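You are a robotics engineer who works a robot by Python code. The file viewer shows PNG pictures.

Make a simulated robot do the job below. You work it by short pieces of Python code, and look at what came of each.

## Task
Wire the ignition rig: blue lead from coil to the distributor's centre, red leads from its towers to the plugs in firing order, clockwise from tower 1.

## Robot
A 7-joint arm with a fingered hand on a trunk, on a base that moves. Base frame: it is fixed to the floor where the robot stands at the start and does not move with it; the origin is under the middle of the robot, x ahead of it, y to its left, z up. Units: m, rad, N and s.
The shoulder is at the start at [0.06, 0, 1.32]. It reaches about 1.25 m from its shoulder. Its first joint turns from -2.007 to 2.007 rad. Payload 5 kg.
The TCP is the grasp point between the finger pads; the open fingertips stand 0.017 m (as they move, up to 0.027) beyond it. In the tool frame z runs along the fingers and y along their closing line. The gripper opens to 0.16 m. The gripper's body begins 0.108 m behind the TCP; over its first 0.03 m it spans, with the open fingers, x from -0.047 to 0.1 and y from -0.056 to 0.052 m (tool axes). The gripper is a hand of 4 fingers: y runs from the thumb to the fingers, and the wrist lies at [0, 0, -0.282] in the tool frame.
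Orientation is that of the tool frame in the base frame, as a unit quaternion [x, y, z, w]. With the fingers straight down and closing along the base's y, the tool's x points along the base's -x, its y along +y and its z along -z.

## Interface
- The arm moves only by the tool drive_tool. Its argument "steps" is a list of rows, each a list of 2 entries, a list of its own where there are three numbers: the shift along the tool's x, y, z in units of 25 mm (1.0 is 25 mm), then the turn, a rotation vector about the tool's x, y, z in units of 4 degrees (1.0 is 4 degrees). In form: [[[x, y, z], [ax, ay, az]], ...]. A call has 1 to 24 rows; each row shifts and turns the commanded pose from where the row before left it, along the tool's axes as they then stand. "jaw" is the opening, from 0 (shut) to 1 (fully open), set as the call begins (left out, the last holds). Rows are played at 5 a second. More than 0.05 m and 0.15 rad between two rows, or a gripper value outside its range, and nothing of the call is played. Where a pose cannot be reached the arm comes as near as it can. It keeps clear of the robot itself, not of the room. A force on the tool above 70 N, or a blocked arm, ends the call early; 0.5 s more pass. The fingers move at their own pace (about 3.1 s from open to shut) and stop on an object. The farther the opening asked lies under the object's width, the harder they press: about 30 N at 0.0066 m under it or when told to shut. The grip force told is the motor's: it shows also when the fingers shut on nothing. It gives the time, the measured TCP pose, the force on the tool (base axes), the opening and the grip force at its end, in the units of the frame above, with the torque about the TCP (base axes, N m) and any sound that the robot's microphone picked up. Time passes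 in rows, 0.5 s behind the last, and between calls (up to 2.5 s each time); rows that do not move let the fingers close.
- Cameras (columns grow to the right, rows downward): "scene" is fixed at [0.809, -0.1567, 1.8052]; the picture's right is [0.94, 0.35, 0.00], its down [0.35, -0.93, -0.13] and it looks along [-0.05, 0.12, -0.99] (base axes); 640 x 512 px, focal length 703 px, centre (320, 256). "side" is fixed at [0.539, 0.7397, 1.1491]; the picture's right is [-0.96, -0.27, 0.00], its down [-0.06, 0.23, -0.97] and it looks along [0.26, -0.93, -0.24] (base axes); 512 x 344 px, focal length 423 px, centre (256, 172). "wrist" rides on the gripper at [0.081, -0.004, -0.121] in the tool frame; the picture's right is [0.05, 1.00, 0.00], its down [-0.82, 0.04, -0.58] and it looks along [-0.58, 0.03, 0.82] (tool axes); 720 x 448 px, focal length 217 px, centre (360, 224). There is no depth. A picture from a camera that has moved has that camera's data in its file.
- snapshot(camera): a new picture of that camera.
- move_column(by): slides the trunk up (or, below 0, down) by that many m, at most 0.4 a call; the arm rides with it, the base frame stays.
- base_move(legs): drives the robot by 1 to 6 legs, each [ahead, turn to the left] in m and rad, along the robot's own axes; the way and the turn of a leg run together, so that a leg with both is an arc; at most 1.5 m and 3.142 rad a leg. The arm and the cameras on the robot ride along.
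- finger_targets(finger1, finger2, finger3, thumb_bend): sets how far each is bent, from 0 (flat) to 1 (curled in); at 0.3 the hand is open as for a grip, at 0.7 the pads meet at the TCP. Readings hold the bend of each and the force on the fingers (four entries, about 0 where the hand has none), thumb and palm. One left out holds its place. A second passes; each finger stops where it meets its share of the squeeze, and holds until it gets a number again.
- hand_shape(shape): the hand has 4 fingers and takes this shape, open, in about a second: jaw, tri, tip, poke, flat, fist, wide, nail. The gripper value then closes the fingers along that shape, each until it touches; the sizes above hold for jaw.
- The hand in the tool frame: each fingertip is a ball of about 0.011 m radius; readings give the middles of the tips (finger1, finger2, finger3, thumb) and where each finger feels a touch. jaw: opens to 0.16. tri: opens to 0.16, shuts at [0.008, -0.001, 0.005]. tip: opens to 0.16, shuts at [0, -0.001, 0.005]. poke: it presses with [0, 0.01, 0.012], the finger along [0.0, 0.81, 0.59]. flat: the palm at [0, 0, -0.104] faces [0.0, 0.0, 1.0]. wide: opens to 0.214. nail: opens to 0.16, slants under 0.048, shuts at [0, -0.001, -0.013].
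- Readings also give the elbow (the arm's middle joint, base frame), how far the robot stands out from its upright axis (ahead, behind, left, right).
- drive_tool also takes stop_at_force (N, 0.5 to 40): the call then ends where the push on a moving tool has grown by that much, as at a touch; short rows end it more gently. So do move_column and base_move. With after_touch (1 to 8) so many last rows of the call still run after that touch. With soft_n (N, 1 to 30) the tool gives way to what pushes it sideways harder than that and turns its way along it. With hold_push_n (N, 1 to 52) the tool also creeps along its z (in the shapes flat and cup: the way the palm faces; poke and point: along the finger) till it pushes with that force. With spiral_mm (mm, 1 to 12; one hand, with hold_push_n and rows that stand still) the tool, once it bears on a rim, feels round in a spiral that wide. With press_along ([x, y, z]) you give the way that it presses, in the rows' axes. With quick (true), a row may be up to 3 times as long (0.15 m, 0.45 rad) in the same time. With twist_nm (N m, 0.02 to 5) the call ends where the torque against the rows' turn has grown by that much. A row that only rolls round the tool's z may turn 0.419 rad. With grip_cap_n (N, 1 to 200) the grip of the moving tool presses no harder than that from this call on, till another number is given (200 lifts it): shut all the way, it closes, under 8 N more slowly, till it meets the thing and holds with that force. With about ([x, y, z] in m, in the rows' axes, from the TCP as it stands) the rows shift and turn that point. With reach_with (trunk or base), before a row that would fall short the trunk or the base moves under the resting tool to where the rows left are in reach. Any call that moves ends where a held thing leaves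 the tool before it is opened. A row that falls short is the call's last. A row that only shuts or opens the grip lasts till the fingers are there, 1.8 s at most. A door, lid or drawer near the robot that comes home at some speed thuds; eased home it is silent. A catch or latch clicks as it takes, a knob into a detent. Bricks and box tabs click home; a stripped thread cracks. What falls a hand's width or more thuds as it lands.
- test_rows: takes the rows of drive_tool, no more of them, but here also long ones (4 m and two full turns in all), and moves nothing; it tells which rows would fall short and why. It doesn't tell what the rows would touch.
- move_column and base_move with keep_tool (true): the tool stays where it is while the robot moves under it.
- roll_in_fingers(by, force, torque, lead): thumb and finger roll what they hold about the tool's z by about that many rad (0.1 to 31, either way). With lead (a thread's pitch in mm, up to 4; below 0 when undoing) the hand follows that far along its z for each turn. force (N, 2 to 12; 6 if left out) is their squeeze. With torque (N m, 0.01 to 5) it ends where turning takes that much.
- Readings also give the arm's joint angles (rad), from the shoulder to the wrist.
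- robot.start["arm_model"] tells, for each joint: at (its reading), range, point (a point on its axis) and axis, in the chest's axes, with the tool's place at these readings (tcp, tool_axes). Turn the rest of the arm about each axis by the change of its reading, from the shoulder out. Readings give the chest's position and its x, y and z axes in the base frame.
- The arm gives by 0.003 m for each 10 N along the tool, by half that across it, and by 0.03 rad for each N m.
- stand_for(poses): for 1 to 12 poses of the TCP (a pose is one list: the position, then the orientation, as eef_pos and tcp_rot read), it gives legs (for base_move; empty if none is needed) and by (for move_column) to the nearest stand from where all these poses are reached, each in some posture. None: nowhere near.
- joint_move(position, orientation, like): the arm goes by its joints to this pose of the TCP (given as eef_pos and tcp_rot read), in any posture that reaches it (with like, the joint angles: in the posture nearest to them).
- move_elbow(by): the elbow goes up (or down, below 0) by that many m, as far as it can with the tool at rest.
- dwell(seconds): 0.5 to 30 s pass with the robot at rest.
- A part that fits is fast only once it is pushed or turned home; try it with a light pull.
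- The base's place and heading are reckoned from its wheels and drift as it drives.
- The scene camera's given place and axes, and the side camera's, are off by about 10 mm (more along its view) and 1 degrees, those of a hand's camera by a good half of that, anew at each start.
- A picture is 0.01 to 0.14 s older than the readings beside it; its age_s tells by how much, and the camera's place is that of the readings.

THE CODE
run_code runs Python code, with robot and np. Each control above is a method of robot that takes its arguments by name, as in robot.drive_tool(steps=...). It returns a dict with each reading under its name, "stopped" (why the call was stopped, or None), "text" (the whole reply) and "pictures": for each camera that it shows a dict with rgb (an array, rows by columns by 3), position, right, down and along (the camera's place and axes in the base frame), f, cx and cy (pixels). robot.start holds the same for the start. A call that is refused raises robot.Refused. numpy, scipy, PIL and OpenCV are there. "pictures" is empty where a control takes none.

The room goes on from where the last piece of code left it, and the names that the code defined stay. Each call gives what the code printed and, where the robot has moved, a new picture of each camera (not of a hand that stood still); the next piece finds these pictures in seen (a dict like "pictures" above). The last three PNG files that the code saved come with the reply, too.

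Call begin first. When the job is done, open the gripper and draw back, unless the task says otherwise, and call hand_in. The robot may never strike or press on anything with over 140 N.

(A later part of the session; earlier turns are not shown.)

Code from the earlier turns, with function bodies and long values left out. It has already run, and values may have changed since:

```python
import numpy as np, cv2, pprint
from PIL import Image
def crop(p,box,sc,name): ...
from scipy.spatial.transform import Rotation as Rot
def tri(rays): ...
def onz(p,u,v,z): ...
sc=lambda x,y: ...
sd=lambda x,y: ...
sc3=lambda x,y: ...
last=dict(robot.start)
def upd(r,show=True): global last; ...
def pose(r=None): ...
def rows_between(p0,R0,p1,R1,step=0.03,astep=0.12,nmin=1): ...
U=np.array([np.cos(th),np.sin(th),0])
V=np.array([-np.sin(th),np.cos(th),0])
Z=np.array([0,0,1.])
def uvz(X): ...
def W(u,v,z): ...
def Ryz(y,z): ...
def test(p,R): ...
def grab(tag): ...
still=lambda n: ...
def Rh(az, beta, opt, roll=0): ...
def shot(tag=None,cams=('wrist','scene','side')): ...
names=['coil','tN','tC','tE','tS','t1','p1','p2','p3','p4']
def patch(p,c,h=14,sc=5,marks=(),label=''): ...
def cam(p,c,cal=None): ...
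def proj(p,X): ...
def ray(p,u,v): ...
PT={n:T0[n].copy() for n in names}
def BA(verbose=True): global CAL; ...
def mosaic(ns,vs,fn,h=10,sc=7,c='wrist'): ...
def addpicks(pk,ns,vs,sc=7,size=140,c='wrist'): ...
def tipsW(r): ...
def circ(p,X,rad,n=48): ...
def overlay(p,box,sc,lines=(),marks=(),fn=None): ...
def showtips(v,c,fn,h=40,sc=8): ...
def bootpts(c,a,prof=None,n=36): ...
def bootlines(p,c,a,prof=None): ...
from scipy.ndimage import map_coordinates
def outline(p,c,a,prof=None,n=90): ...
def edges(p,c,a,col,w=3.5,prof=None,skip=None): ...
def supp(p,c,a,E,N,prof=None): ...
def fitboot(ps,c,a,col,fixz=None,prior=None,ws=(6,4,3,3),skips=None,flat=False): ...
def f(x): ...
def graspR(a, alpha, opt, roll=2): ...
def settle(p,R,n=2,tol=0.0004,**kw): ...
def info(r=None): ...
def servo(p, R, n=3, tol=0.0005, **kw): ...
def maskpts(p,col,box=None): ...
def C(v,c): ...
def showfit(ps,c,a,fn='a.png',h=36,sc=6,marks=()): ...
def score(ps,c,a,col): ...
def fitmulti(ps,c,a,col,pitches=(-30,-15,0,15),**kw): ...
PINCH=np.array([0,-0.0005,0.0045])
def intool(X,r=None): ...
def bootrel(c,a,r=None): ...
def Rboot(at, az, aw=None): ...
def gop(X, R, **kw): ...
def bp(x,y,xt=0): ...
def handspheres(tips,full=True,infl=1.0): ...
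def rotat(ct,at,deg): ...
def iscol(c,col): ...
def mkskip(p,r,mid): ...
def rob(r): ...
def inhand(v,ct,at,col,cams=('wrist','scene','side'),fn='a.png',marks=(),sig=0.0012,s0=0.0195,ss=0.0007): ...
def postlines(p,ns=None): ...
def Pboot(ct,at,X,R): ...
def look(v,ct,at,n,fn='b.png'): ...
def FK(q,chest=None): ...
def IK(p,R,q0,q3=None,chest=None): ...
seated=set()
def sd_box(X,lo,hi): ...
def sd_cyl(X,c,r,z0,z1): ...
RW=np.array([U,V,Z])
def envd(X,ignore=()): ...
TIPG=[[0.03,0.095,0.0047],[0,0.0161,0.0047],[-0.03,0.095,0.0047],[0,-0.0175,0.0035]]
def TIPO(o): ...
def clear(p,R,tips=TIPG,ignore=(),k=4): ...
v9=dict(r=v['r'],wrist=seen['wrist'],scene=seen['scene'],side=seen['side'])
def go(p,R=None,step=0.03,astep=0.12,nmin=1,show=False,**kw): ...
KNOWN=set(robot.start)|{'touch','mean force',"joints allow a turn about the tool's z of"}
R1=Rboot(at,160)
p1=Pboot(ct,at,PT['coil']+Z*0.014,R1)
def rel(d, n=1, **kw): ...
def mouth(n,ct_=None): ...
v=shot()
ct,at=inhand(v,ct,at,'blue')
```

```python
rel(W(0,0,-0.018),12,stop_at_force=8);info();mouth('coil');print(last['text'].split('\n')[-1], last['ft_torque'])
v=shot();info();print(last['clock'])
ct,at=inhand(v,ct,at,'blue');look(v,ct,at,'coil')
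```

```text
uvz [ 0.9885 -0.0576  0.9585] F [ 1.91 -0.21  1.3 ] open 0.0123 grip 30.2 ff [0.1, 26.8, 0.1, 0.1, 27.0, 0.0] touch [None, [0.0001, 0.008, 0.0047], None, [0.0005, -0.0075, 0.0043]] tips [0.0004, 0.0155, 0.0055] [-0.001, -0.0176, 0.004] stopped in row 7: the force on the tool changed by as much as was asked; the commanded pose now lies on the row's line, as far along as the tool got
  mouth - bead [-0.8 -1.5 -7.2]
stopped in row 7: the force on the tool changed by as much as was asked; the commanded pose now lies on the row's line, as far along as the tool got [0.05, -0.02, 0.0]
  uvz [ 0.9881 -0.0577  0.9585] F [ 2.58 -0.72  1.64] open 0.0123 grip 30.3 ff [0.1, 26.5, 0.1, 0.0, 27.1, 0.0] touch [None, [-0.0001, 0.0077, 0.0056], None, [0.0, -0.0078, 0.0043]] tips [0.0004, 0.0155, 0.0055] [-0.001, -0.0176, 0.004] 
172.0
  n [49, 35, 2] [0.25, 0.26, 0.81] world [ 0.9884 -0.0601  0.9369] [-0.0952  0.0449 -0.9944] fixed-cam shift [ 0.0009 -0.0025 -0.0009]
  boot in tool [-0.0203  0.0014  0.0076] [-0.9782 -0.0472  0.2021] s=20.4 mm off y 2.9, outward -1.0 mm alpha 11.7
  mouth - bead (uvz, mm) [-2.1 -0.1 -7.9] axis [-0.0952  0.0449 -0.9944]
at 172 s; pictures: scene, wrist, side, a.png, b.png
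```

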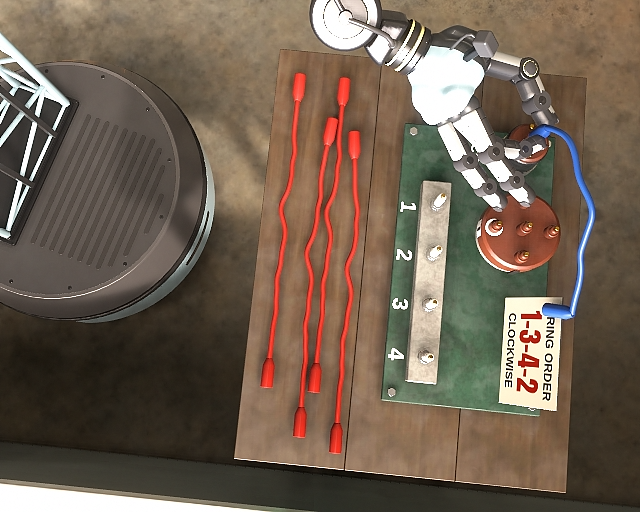

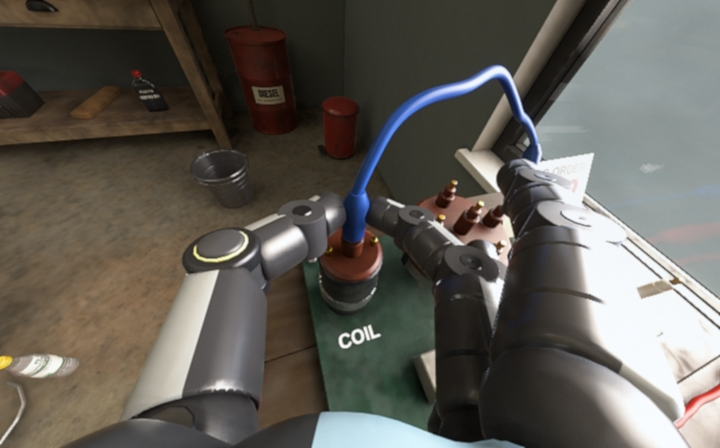

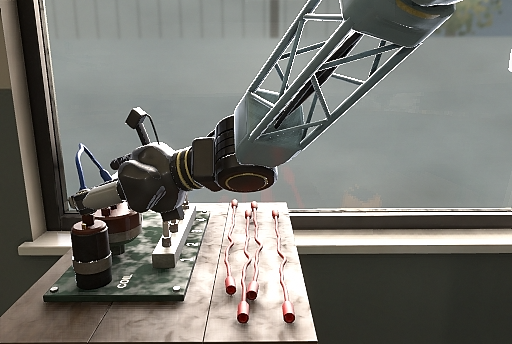

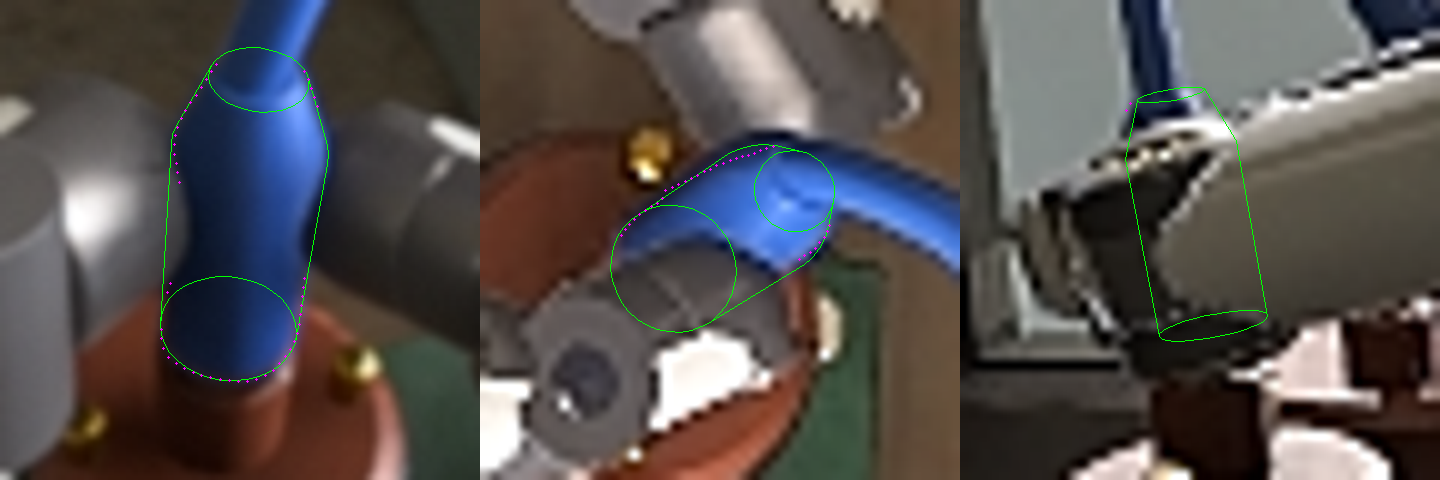

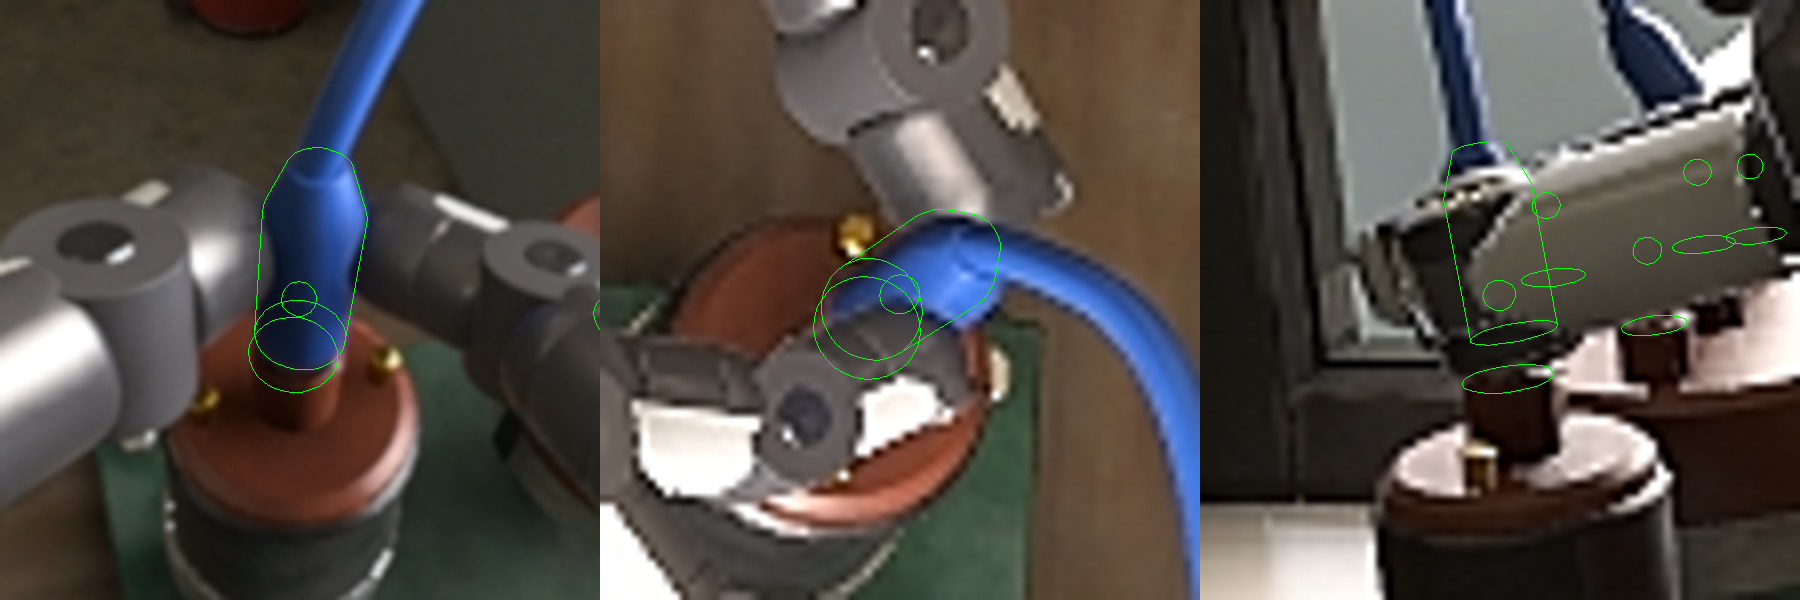

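```python
rel(W(0.0005,0,-0.014),14,stop_at_force=20);info();mouth('coil');print(last['text'].split('\n')[-2:], last['ft_torque'])
v=shot();info();print(last['clock'])
ct,at=inhand(v,ct,at,'blue');look(v,ct,at,'coil')
```

```text
>> heard snap
  uvz [ 0.9885 -0.0581  0.9533] F [ 1.63  1.42 18.2 ] open 0.0129 grip 29.8 ff [0.0, 27.7, 0.0, 0.1, 29.8, 0.1] touch [None, [-0.0004, 0.0077, 0.0047], None, [-0.0007, -0.0085, 0.0044]] tips [0.0004, 0.0155, 0.0055] [0.0003, -0.0171, 0.0033] 
   heard snap
  mouth - bead [ -1.5  -0.5 -13.1]
['chest axes: [[1.0, 0.0004, 0.0008], [-0.0004, 1.0, -0.0001], [-0.0008, 0.0001, 1.0]]', 'heard: snap'] [0.01, -0.11, -0.01]
  uvz [ 0.9884 -0.0581  0.9532] F [ 0.88  1.48 17.27] open 0.0129 grip 29.5 ff [0.0, 28.4, 0.1, 0.1, 30.0, 0.0] touch [None, [0.0001, 0.0081, 0.0046], None, [-0.0002, -0.008, 0.0038]] tips [0.0004, 0.0155, 0.0055] [0.0003, -0.0171, 0.0033] 
175.8
  n [41, 33, 3] [0.13, 0.22, 0.27] world [ 0.9889 -0.0593  0.932 ] [-0.0868  0.0579 -0.9945] fixed-cam shift [ 0.0007 -0.0024 -0.0009]
  boot in tool [-0.02    0.0003  0.0071] [-0.9786 -0.059   0.1969] s=20.0 mm off y 2.0, outward -1.4 mm alpha 11.4
  mouth - bead (uvz, mm) [ -1.6   0.7 -12.8] axis [-0.0868  0.0579 -0.9945]
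at 176 s; pictures: scene, wrist, side, a.png, b.png
```

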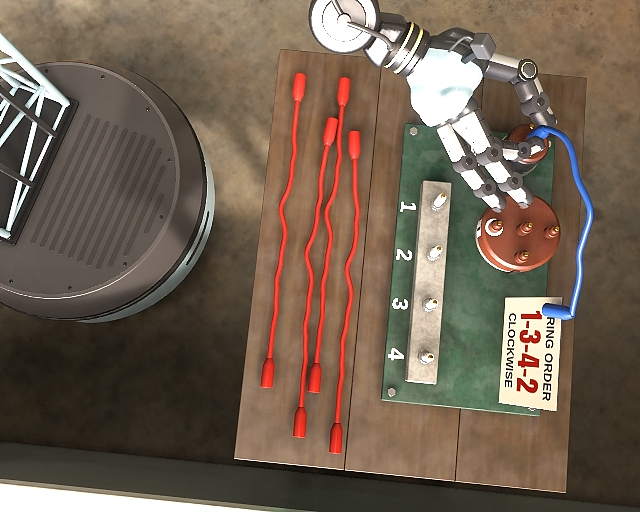

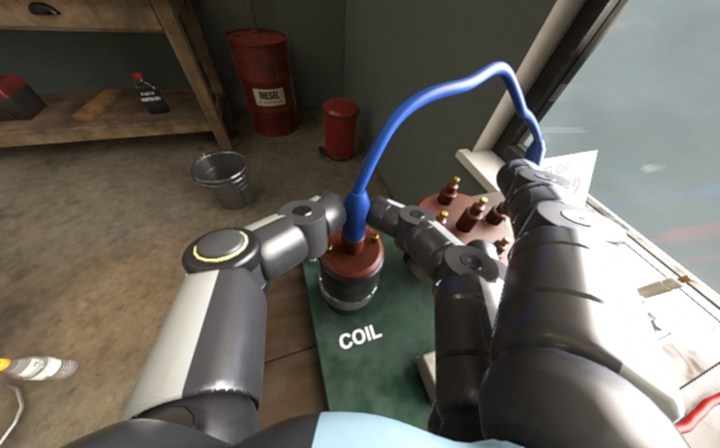

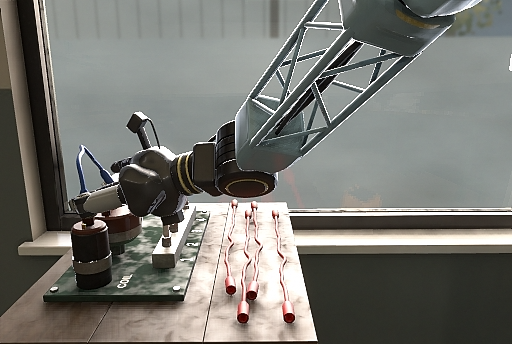

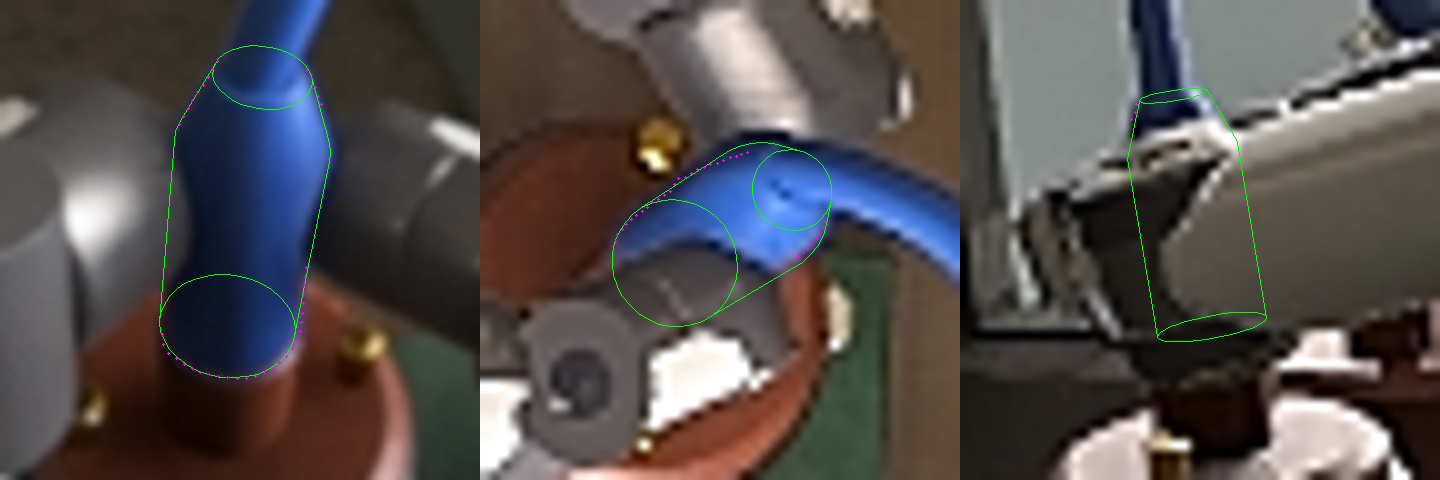

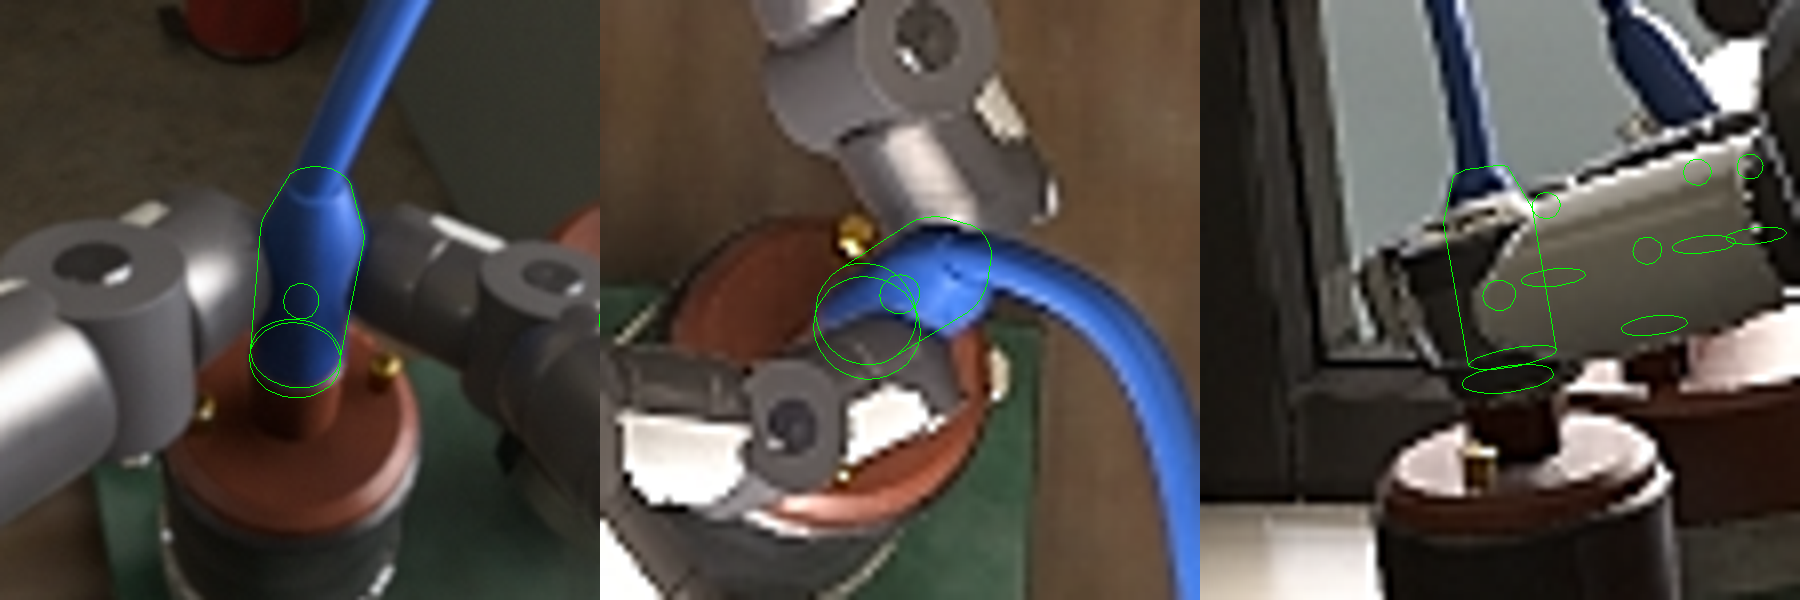

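```python
rel(W(0,0,0.006),4,tail=still(2));info();mouth('coil')
rel(W(0,0,0.002),2,tail=still(2));info();mouth('coil')
if uvz(last['mean force'])[2]>-2.5:
    rel(W(0,0,0.0015),2,tail=still(2));info();mouth('coil')
```

```text
uvz [ 0.9883 -0.0581  0.9538] F [1.65 0.45 3.55] open 0.0129 grip 29.9 ff [0.0, 28.0, 0.0, 0.0, 29.6, 0.0] touch [None, [0.0001, 0.0082, 0.0057], None, [-0.0003, -0.0078, 0.0037]] tips [0.0004, 0.0155, 0.0055] [0.0003, -0.0171, 0.0033] 
  mouth - bead [ -1.9   0.6 -12.2]
  uvz [ 0.9862 -0.0574  0.9541] F [2.16 0.4  0.72] open 0.0129 grip 29.8 ff [0.0, 28.0, 0.0, 0.0, 28.8, 0.0] touch [None, [0.0004, 0.008, 0.0041], None, [0.0, -0.0083, 0.0041]] tips [0.0004, 0.0155, 0.0055] [0.0003, -0.0171, 0.0033] 
  mouth - bead [ -4.    1.4 -11.9]
  uvz [ 0.9862 -0.0575  0.9542] F [ 2.08  1.4  -0.69] open 0.0129 grip 30.4 ff [0.0, 27.8, 0.0, 0.1, 29.6, 0.0] touch [None, [0.0004, 0.0076, 0.0044], None, [0.0001, -0.0078, 0.0037]] tips [0.0004, 0.0155, 0.0055] [0.0003, -0.0171, 0.0033] 
  mouth - bead [ -4.1   1.3 -11.8]
at 179 s; pictures: scene, wrist, side
```

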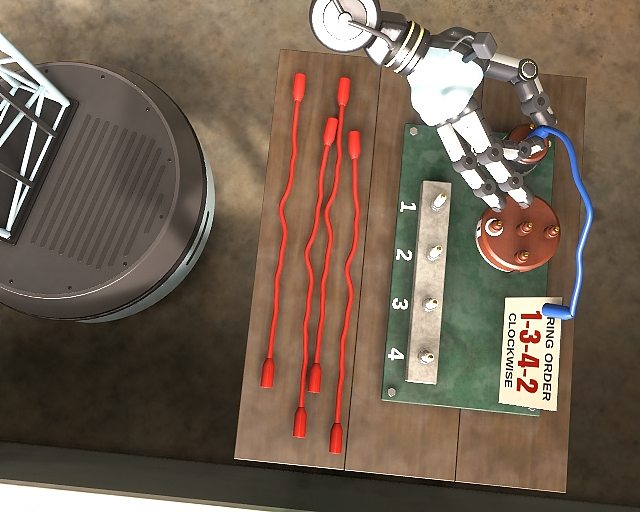

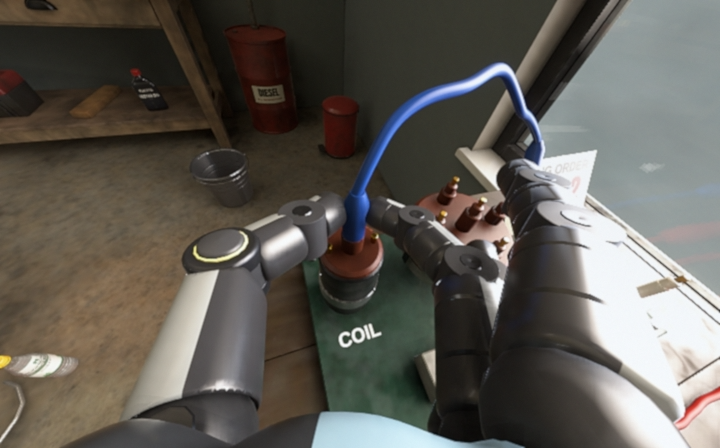

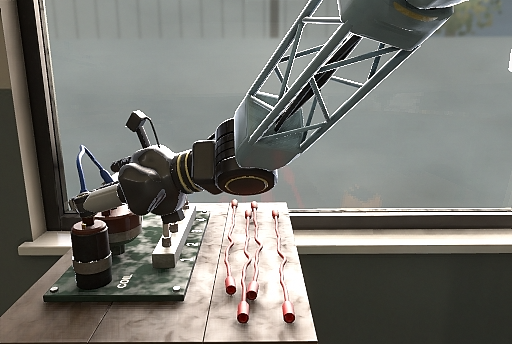

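```python
rel(W(0,0,0.002),2,tail=still(2));info();mouth('coil')
rel(W(0.0005,0,-0.002),1,tail=still(1));info()
upd(robot.drive_tool(steps=still(4),jaw=0.24),False);info()
p0,R0=pose()
go(p0-R0[:,2]*0.035+Z*0.012,step=0.012);info()
go(W(0.93,-0.09,1.03),Rh(175,60,'up'));info()
v=shot()
overlay(v['wrist'],(330,40,560,260),5,fn='a.png');overlay(v['side'],(50,130,170,250),8,fn='b.png');
```

```text
uvz [ 0.9864 -0.0576  0.9546] F [ 2.35  1.04 -5.71] open 0.0129 grip 30.0 ff [0.1, 27.3, 0.1, 0.0, 29.5, 0.1] touch [None, [-0.0003, 0.0082, 0.0047], None, [-0.0009, -0.0078, 0.0043]] tips [0.0004, 0.0155, 0.0055] [0.0003, -0.0171, 0.0033] 
  mouth - bead [ -4.    1.1 -11.4]
  uvz [ 0.9866 -0.0576  0.9545] F [ 0.72  1.88 -2.5 ] open 0.0129 grip 30.0 ff [0.0, 27.7, 0.0, 0.0, 29.4, 0.0] touch [None, [-0.0004, 0.0089, 0.0044], None, [-0.0002, -0.0084, 0.0041]] tips [0.0004, 0.0155, 0.0055] [0.0003, -0.0171, 0.0033] 
  uvz [ 0.9875 -0.0579  0.9562] F [-0.12  0.69 -0.8 ] open 0.0388 grip 0.1 ff [0.1, 0.0, 0.0, 0.1, 0.0, 0.0] touch None tips [-0.0002, 0.0286, 0.007] [0.0002, -0.0325, 0.0044] 
  uvz [ 0.9562 -0.0466  0.9783] F [-0.61 -0.35  0.1 ] open 0.0388 grip 0.0 ff [0.0, 0.0, 0.0, 0.0, 0.0, 0.1] touch None tips [-0.0002, 0.0286, 0.007] [0.0002, -0.0325, 0.0044] 
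  uvz [ 0.9295 -0.091   1.0311] F [-0.3  -0.33  0.1 ] open 0.0388 grip 0.0 ff [0.0, 0.0, 0.1, 0.1, 0.0, 0.0] touch None tips [-0.0002, 0.0286, 0.007] [0.0002, -0.0325, 0.0044]
at 185 s; pictures: scene, wrist, side, a.png, b.png
```

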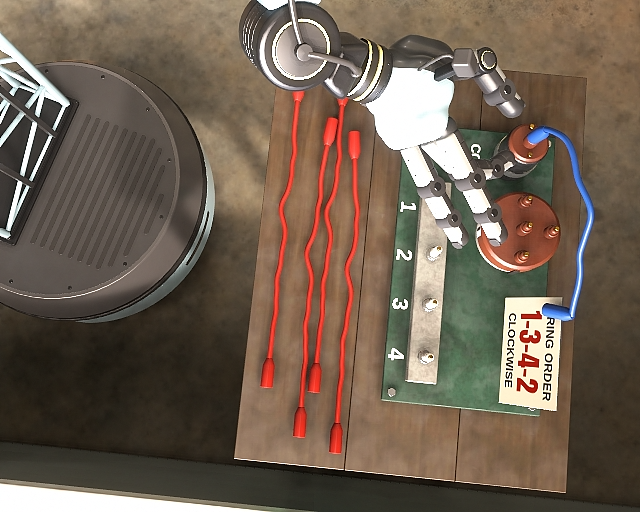

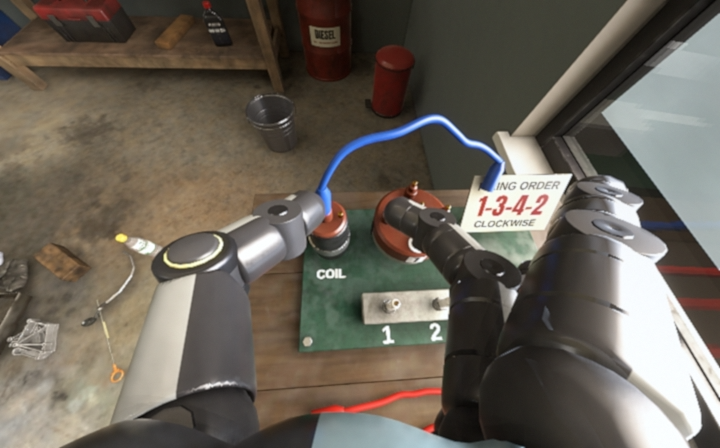

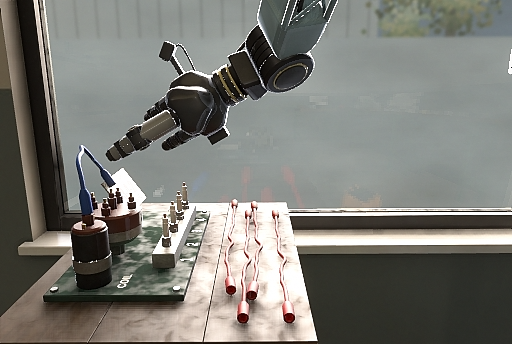

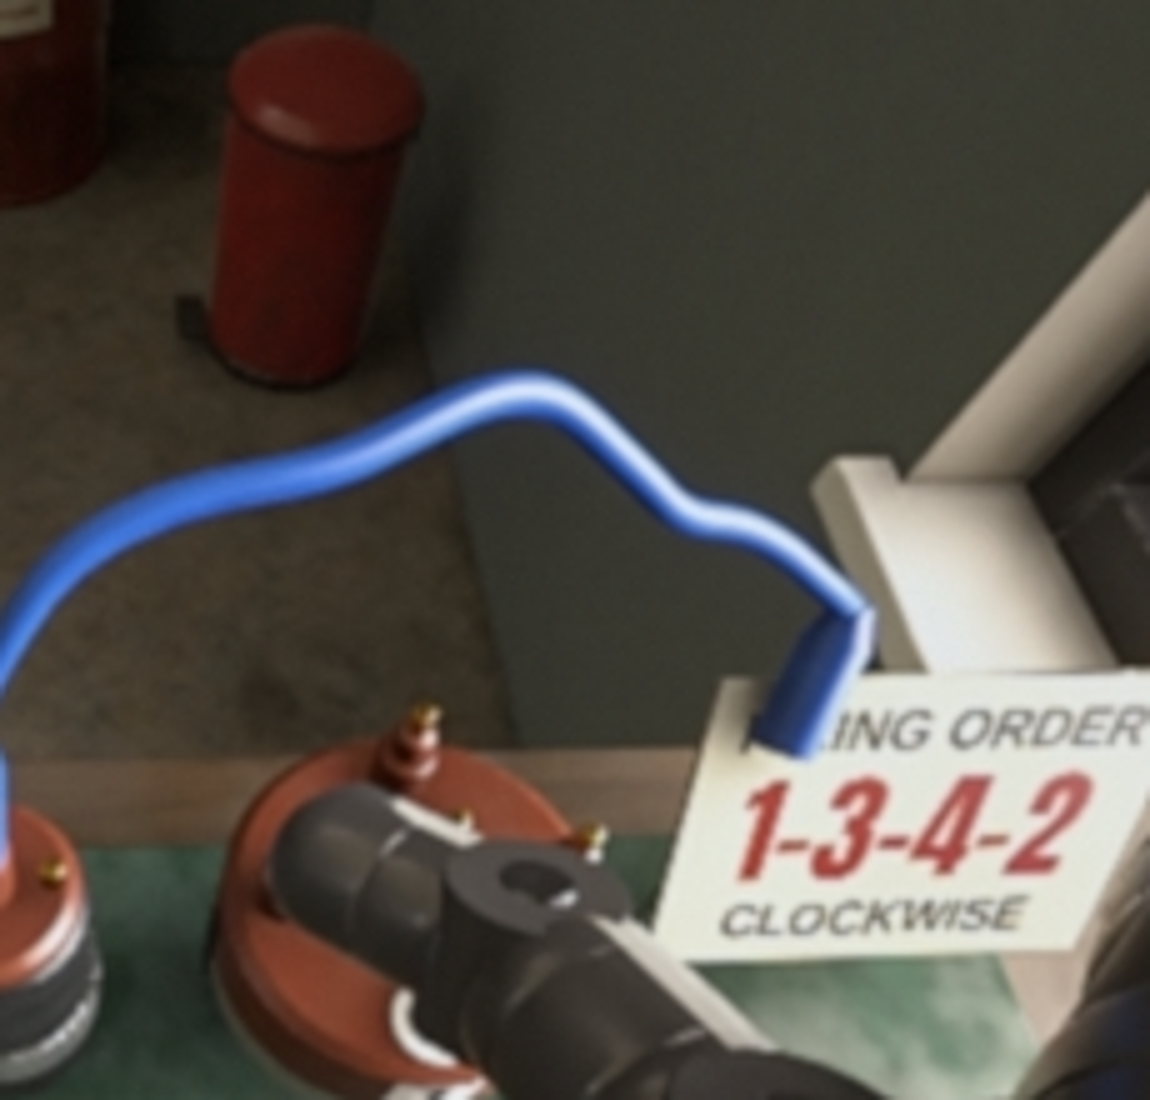

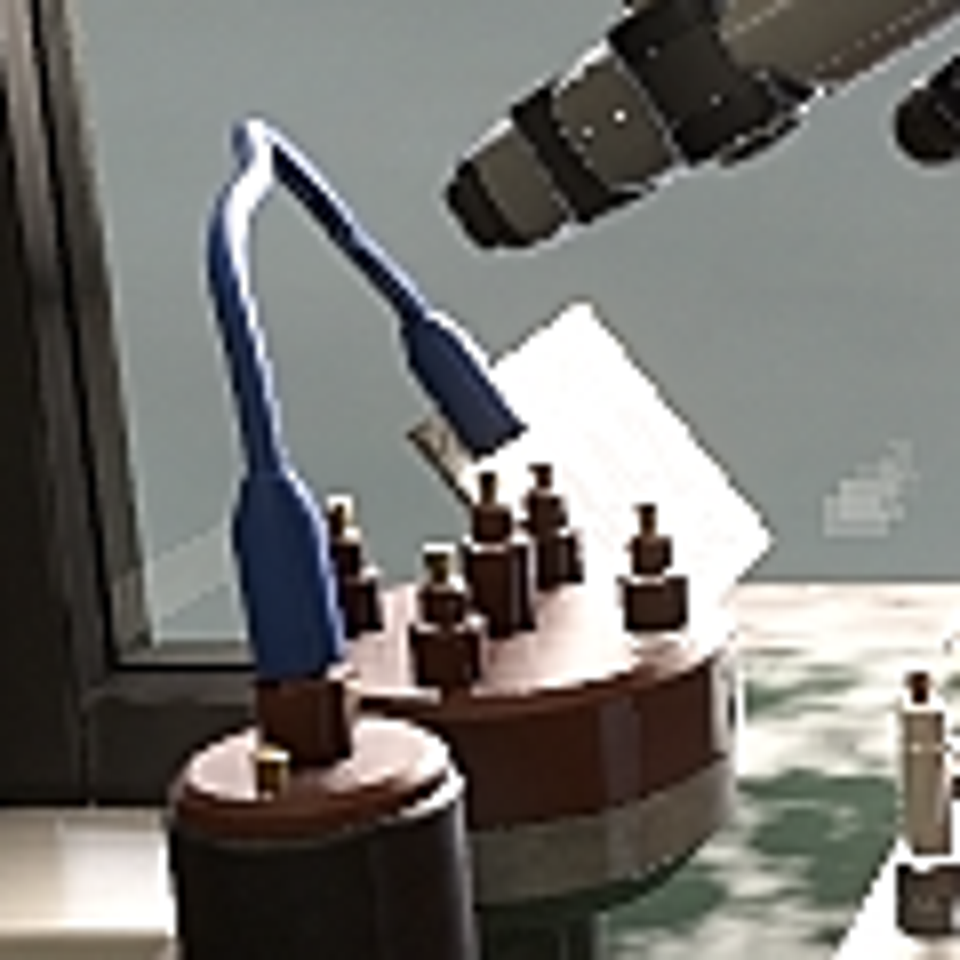

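```python
seated.add('coil')
va=v
go(W(1.00,-0.28,1.03),Rh(180,25,'up'),step=0.025);info();vb=shot();print(last['joint angles'],last['elbow'])
ps=[C(vb,'wrist'),C(va,'wrist'),C(va,'scene'),C(va,'side')]
o_,e=tri([ray(ps[1],330+785/5,40+738/5),ray(ps[2],545,310),ray(ps[3],50+502/8,130+440/8)]);print(uvz(o_),e)
r_,e=tri([ray(ps[1],330+852/5,40+612/5),ray(ps[2],571,314),ray(ps[3],50+415/8,130+318/8)]);print(uvz(r_),e,np.linalg.norm(o_-r_))
c,a,Es,res=fitboot(ps,o_,o_-r_,'blue');print(uvz(c),uvz(a),res)
showfit(ps,c,a)
```

```text
uvz [ 1.     -0.2765  1.0311] F [ 1.2  -0.54  0.8 ] open 0.0388 grip 0.0 ff [0.1, 0.0, 0.0, 0.1, 0.1, 0.1] touch None tips [-0.0002, 0.0286, 0.007] [0.0002, -0.0325, 0.0044] 
[0.349, 0.906, 0.438, 1.616, -0.614, 0.307, 1.721] [0.5998, -0.127, 1.6023]
[ 1.0241 -0.2766  0.9178] [0.002581856953744995, 0.0023804154546060736, 0.00044288612978564217]
[ 1.0444 -0.2813  0.9488] [0.0004530142490532019, 0.0008185506834369409, 0.001262614987339626] 0.037376876364814696
[ 1.0256 -0.2779  0.9154] [-0.5444  0.1266 -0.8292] [0.59, 0.65, 0.34, 0.69]
at 191 s; pictures: scene, wrist, side, a.png
```

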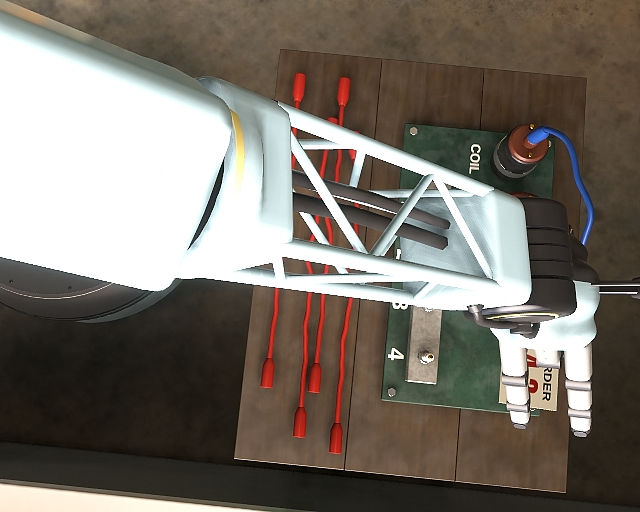

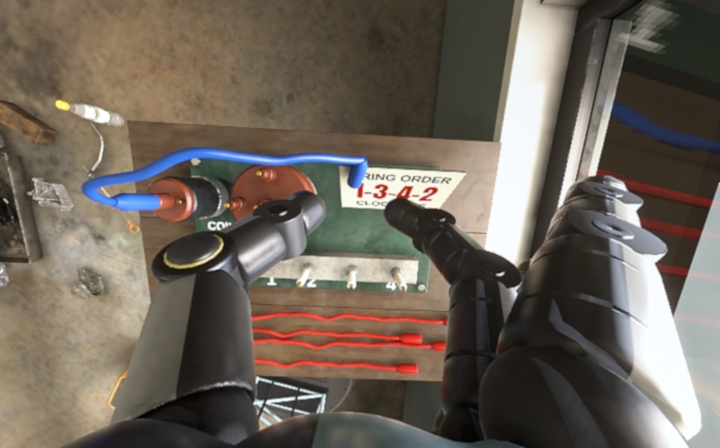

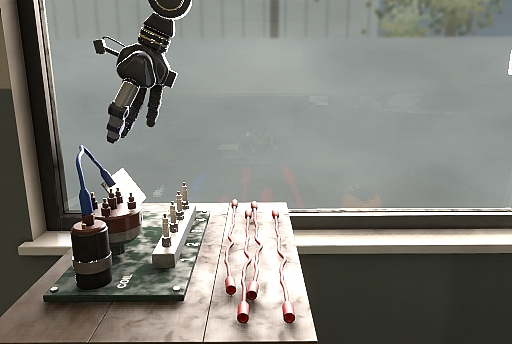

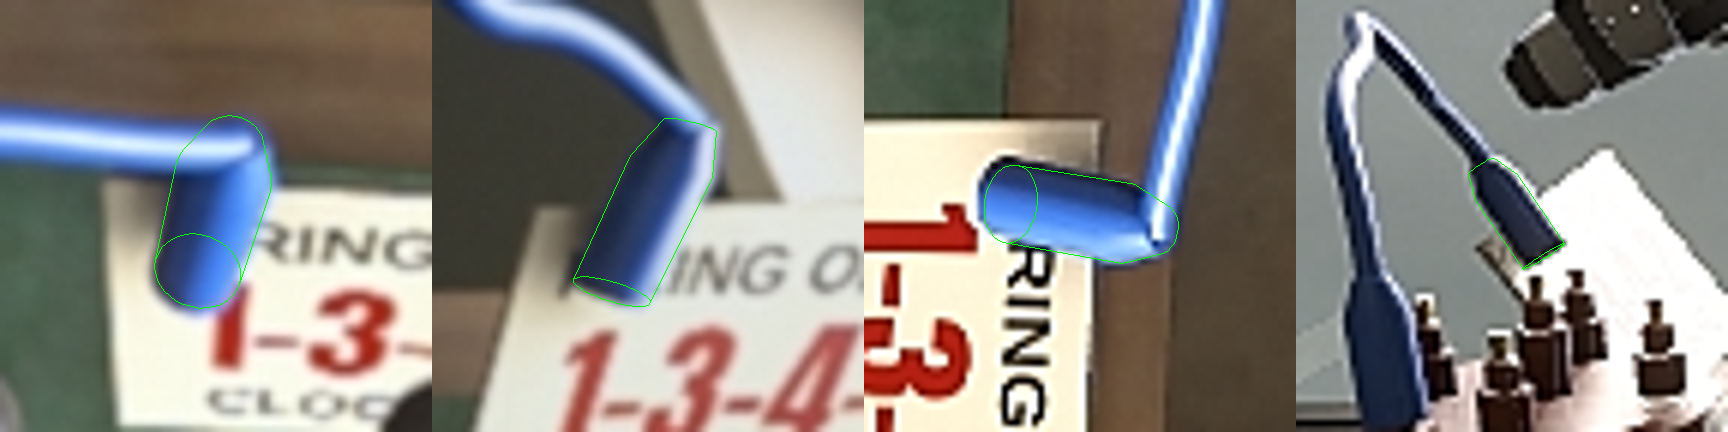

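```python
def trace(ps,col,X0,d0,L=0.3,ds=0.006,loose=None):
    # follow a lead from X0 along d0, keeping its projections on the coloured ridges of all views
    F=[]
    for p in ps:
        im=p['rgb'].astype(float)
        ch=np.clip((im[...,2]-im[...,0])/(im.sum(2)+60)*6,0,1) if col=='blue' else np.clip(((im[...,0]-1.35*im[...,1])/(im.sum(2)+60))*6,0,1)
        w=0.003*p['f']/np.linalg.norm(np.array(X0)-p['position']);F.append(cv2.GaussianBlur(ch,(0,0),max(1,w*0.8)))
    def sc_(X):
        s_=0
        for p,f in zip(ps,F):
            q=proj(p,X);s_=s_+map_coordinates(f,[q[:,1]-.5,q[:,0]-.5],order=1,mode='constant',cval=0.3)
        return s_
    rs=np.random.RandomState(0);X=np.array([X0]);D=np.array([d0/np.linalg.norm(d0)]);S=np.zeros(1);H=X[:,None]
    for i in range(int(L/ds)):
        m=40 if len(X)>20 else 600;k=np.repeat(np.arange(len(X)),m);Dn=D[k]+rs.randn(len(k),3)*(0.22 if i else 0.6);Dn/=np.linalg.norm(Dn,axis=1)[:,None]
        Xn=X[k]+Dn*ds;Sn=S[k]+sc_(Xn)-(1.2 if i else 0.1)*(1-(Dn*D[k]).sum(1))-5*(Xn[:,2]<0.801)
        o=np.argsort(-Sn);key=np.round(Xn[o]/0.0012).astype(int);_,j=np.unique(key,axis=0,return_index=True);o=o[np.sort(j)][:300]
        X,D,S,H=Xn[o],Dn[o],Sn[o],np.concatenate([H[k[o]],Xn[o][:,None]],1)
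    return H[0]
def showcurve(ps,cur,fn='a.png'):
    out=[]
    for p in ps:
        q=[proj(p,c_) for c_ in cur];qq=np.vstack(q);m=(qq.min(0)+qq.max(0))/2;h=int(min(300,(qq.max(0)-qq.min(0)).max()/2+15));m=np.round(m)
        im=overlay(p,(m[0]-h,m[1]-h,m[0]+h,m[1]+h),3,q);out.append(cv2.resize(im,(480,480),interpolation=cv2.INTER_AREA))
    Image.fromarray(np.hstack(out)).save(fn)
cb=trace(ps,'blue',c-a*0.039,W(0.2,1,0.5),L=0.26);print((cb@RW.T)[::3].round(3));showcurve(ps,[cb])
def cabclear(p,R,cur,tips):
    S=handspheres(tips,infl=1.1);X=S[:,:3]@R.T+p;d=np.linalg.norm(X[:,None]-cur[None],axis=2)-S[:,3:4]-0.003;i,j=np.unravel_index(d.argmin(),d.shape)
    return '%.0f mm at tool %s'%(d.min()*1e3,S[i,:3].round(3))
def RfromBoot(a,zhint,alpha,opt='A'):
    # boot axis a; hand comes from the side -zhint; alpha: tool z's angle off the boot's normal
    n=np.array(zhint,float);n=n-a*(n@a);n/=np.linalg.norm(n);al=np.radians(alpha)
    z=np.cos(al)*n+np.sin(al)*a;x=np.cos(al)*a-np.sin(al)*n
    if opt=='A':x=-x
    return np.column_stack([x,np.cross(z,x),z])
nc=W(0.817,0,-0.577)
for al in(30,40,50):
  for rl in(-10,0,10,20):
    Rg=RfromBoot(a,Rot.from_rotvec(a*np.radians(rl)).apply(nc),al);pg=c-a*0.026-Rg@PINCH
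    print(al,rl,uvz(Rg[:,1]).round(2),clear(pg,Rg,TIPO(0.03),k=2),'|',clear(pg,Rg,k=2),'| cable',cabclear(pg,Rg,cb[2:],TIPO(0.03)))
```

```text
[[ 1.047 -0.283  0.948]
 [ 1.033 -0.278  0.938]
 [ 1.028 -0.279  0.921]
 [ 1.041 -0.282  0.911]
 [ 1.05  -0.286  0.923]
 [ 1.041 -0.282  0.937]
 [ 1.028 -0.274  0.933]
 [ 1.027 -0.279  0.917]
 [ 1.041 -0.285  0.923]
 [ 1.043 -0.282  0.939]
 [ 1.029 -0.275  0.935]
 [ 1.03  -0.279  0.921]
 [ 1.042 -0.284  0.93 ]
 [ 1.041 -0.278  0.946]
 [ 1.042 -0.266  0.959]]
30 -10 [ 0.07 -0.98 -0.2 ] card -4 tS 42 | card -5 tS 45 | cable -0 mm at tool [ 0.    -0.036 -0.011]
30 0 [-0.07 -0.99 -0.1 ] card -1 tS 41 | card 0 tS 43 | cable -0 mm at tool [ 0.    -0.036 -0.011]
30 10 [-0.22 -0.98 -0.01] card 2 tS 42 | card 1 tS 43 | cable 2 mm at tool [ 0.    -0.038 -0.015]
30 20 [-0.35 -0.93  0.09] card 1 tE 43 | card 0 tS 44 | cable 5 mm at tool [ 0.    -0.038 -0.015]
40 -10 [ 0.07 -0.98 -0.2 ] card -4 tS 44 | card -1 tS 48 | cable -2 mm at tool [ 0.    -0.036 -0.011]
40 0 [-0.07 -0.99 -0.1 ] card -1 tS 44 | card 0 tS 47 | cable -2 mm at tool [ 0.    -0.036 -0.011]
40 10 [-0.22 -0.98 -0.01] card 2 tS 46 | card 1 tS 48 | cable 1 mm at tool [ 0.    -0.038 -0.015]
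40 20 [-0.35 -0.93  0.09] card 1 cap 47 | card 0 tS 50 | cable 4 mm at tool [ 0.    -0.038 -0.015]
50 -10 [ 0.07 -0.98 -0.2 ] card -4 tS 46 | card -1 tS 50 | cable -4 mm at tool [ 0.    -0.036 -0.011]
50 0 [-0.07 -0.99 -0.1 ] card -1 cap 46 | card 0 tS 50 | cable -3 mm at tool [ 0.    -0.038 -0.015]
50 10 [-0.22 -0.98 -0.01] card 2 cap 46 | card 1 tS 52 | cable 0 mm at tool [ 0.    -0.038 -0.015]
50 20 [-0.35 -0.93  0.09] card 1 cap 47 | card 0 cap 52 | cable 4 mm at tool [ 0.    -0.038 -0.015]
at 191 s; pictures: a.png
```

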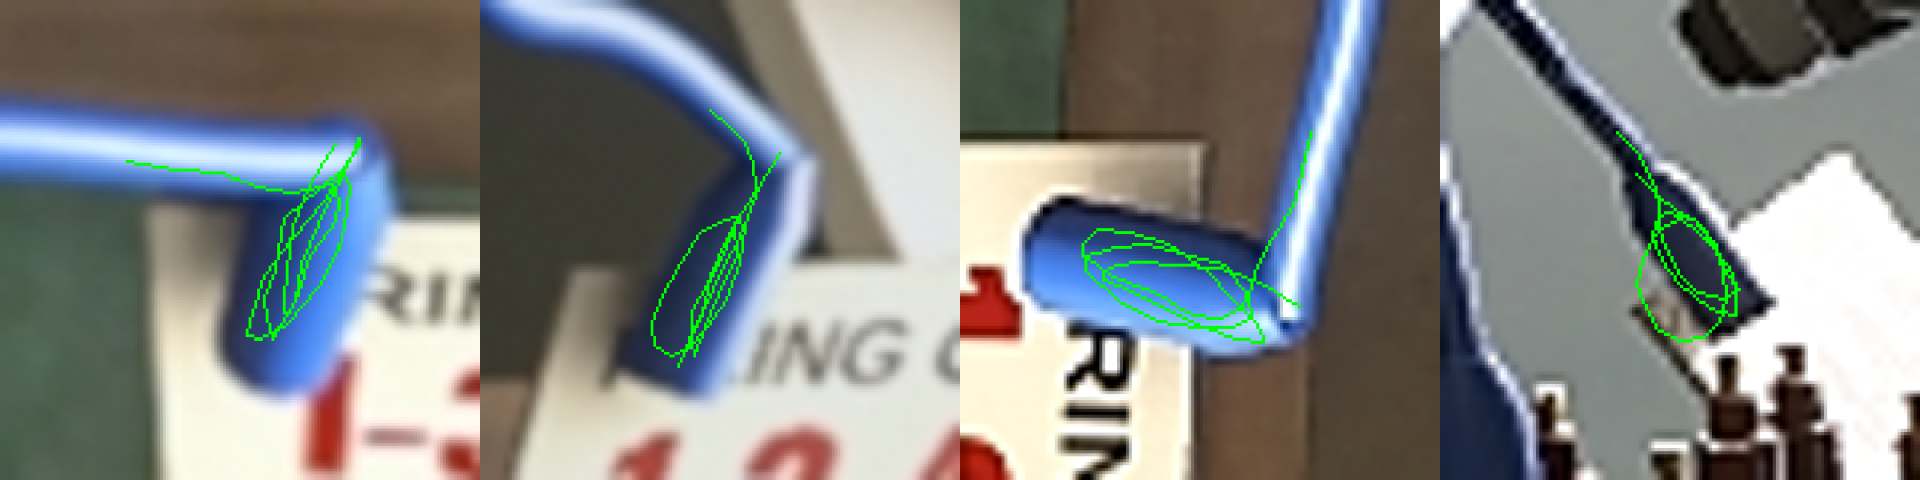

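```python
def trace(ps,col,X0,d0,L=0.3,ds=0.006,avoid=None):
    F=[]
    for p in ps:
        im=p['rgb'].astype(float)
        ch=np.clip((im[...,2]-im[...,0]-4)/(im.sum(2)+60)*10,0,1) if col=='blue' else np.clip(((im[...,0]-1.45*im[...,1])/(im.sum(2)+60))*10,0,1)
        w=0.003*p['f']/np.linalg.norm(np.array(X0)-p['position']);F.append(cv2.GaussianBlur(ch,(0,0),max(1,w*0.9)))
    def sc_(X):
        s_=0
        for p,f in zip(ps,F):
            q=proj(p,X);s_=s_+np.minimum(0.7,map_coordinates(f,[q[:,1]-.5,q[:,0]-.5],order=1,mode='constant',cval=0.3))
        return s_
    rs=np.random.RandomState(0);X=np.array([X0]);D=np.array([d0/np.linalg.norm(d0)]);S=np.zeros(1);H=X[:,None]
    for i in range(int(L/ds)):
        m=40 if len(X)>20 else 600;k=np.repeat(np.arange(len(X)),m);Dn=D[k]+rs.randn(len(k),3)*(0.2 if i else 0.3);Dn/=np.linalg.norm(Dn,axis=1)[:,None]
        Xn=X[k]+Dn*ds;Sn=S[k]+sc_(Xn)-(3 if i else 0.1)*(1-(Dn*D[k]).sum(1))-5*(Xn[:,2]<0.801)
        if i>=7:Sn-=3*(np.linalg.norm(Xn-H[k,-7],axis=1)<7*ds*0.85)
        if avoid is not None:Sn-=3*(np.linalg.norm(Xn-avoid,axis=1)<0.02)
        o=np.argsort(-Sn);key=np.round(Xn[o]/0.0012).astype(int);_,j=np.unique(key,axis=0,return_index=True);o=o[np.sort(j)][:300]
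        X,D,S,H=Xn[o],Dn[o],Sn[o],np.concatenate([H[k[o]],Xn[o][:,None]],1)
    return H[0]
cb=trace(ps,'blue',c-a*0.039,W(0.0,1,0.5),L=0.27,avoid=c-a*0.018);print((cb@RW.T)[::3].round(3));showcurve(ps,[cb])
for al in(30,40):
  for rl in(0,10,20,30):
    Rg=RfromBoot(a,Rot.from_rotvec(a*np.radians(rl)).apply(nc),al);pg=c-a*0.026-Rg@PINCH
    print(al,rl,uvz(Rg[:,1]).round(2),clear(pg,Rg,TIPO(0.03),k=1),'|',clear(pg,Rg,k=1),'| cable',cabclear(pg,Rg,cb[2:],TIPO(0.03)))
for az in(135,150,160,170,180,200,225):
  for al in(30,40):
    att=np.array([-np.cos(np.radians(al)),0,np.sin(np.radians(al))]);ctt=PINCH+att*0.025
    R1=Rboot(att,az);p1=Pboot(ctt,att,PT['tC']-Z*0.016,R1);print(az,al,clear(p1,R1,ignore=['tC']),'| open',clear(p1,R1,TIPO(0.03),ignore=['tC']))
```

```text
[[ 1.047 -0.283  0.948]
 [ 1.043 -0.268  0.957]
 [ 1.042 -0.253  0.967]
 [ 1.04  -0.238  0.977]
 [ 1.039 -0.222  0.986]
 [ 1.036 -0.207  0.995]
 [ 1.036 -0.191  1.004]
 [ 1.036 -0.176  1.012]
 [ 1.038 -0.159  1.008]
 [ 1.034 -0.143  1.001]
 [ 1.026 -0.127  1.002]
 [ 1.019 -0.111  1.006]
 [ 1.012 -0.095  1.004]
 [ 1.004 -0.081  0.997]
 [ 0.998 -0.069  0.984]
 [ 0.992 -0.06   0.97 ]]
30 0 [-0.07 -0.99 -0.1 ] card -1 | card 0 | cable -6 mm at tool [ 0.    -0.045 -0.027]
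30 10 [-0.22 -0.98 -0.01] card 2 | card 1 | cable -11 mm at tool [ 0.    -0.056 -0.046]
30 20 [-0.35 -0.93  0.09] card 1 | card 0 | cable -16 mm at tool [ 0.    -0.054 -0.059]
30 30 [-0.48 -0.86  0.19] card 1 | card -0 | cable -16 mm at tool [ 0.    -0.051 -0.068]
40 0 [-0.07 -0.99 -0.1 ] card -1 | card 0 | cable -12 mm at tool [ 0.    -0.047 -0.03 ]
40 10 [-0.22 -0.98 -0.01] card 2 | card 1 | cable -18 mm at tool [ 0.    -0.053 -0.042]
40 20 [-0.35 -0.93  0.09] card 1 | card 0 | cable -12 mm at tool [ 0.    -0.054 -0.059]
40 30 [-0.48 -0.86  0.19] card 1 | card -0 | cable -5 mm at tool [ 0.    -0.051 -0.068]
135 30 tN 9 t1 11 tE 15 coil 16 | open tN 10 t1 13 tE 14 coil 14
135 40 tN 11 t1 13 tE 15 tS 17 | open tN 12 t1 14 tE 14 tS 15
150 30 tN 7 tS 14 t1 16 tE 19 | open tN 6 tS 10 coil 18 t1 19
150 40 tN 9 tS 14 t1 18 tE 19 | open tN 7 tS 10 tE 20 t1 20
160 30 tN 7 tS 12 t1 20 tE 22 | open tN 5 tS 8 t1 24 tE 24
160 40 tN 8 tS 13 t1 21 tE 22 | open tN 5 tS 8 tE 24 t1 25
170 30 tN 7 tS 11 t1 24 tE 24 | open tN 4 tS 7 tE 28 t1 28
170 40 tN 8 tS 11 tE 24 t1 25 | open tN 4 tS 6 tE 28 t1 29
180 30 tN 8 tS 9 t1 23 tE 27 | open tN 3 tS 6 t1 29 tE 31
180 40 tN 8 tS 10 t1 25 tE 27 | open tN 4 tS 6 t1 30 tE 31
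200 30 tS 9 tN 10 card 13 t1 16 | open tN 6 tS 8 t1 20 card 23
200 40 tS 10 tN 10 card 18 t1 18 | open tN 6 tS 8 t1 22 tE 24
225 30 card -9 t1 9 tS 12 tN 15 | open card -2 t1 10 tN 13 tS 14
225 40 card -9 t1 11 tS 14 tN 15 | open card 5 t1 12 tN 13 tE 14
at 191 s; pictures: a.png
```

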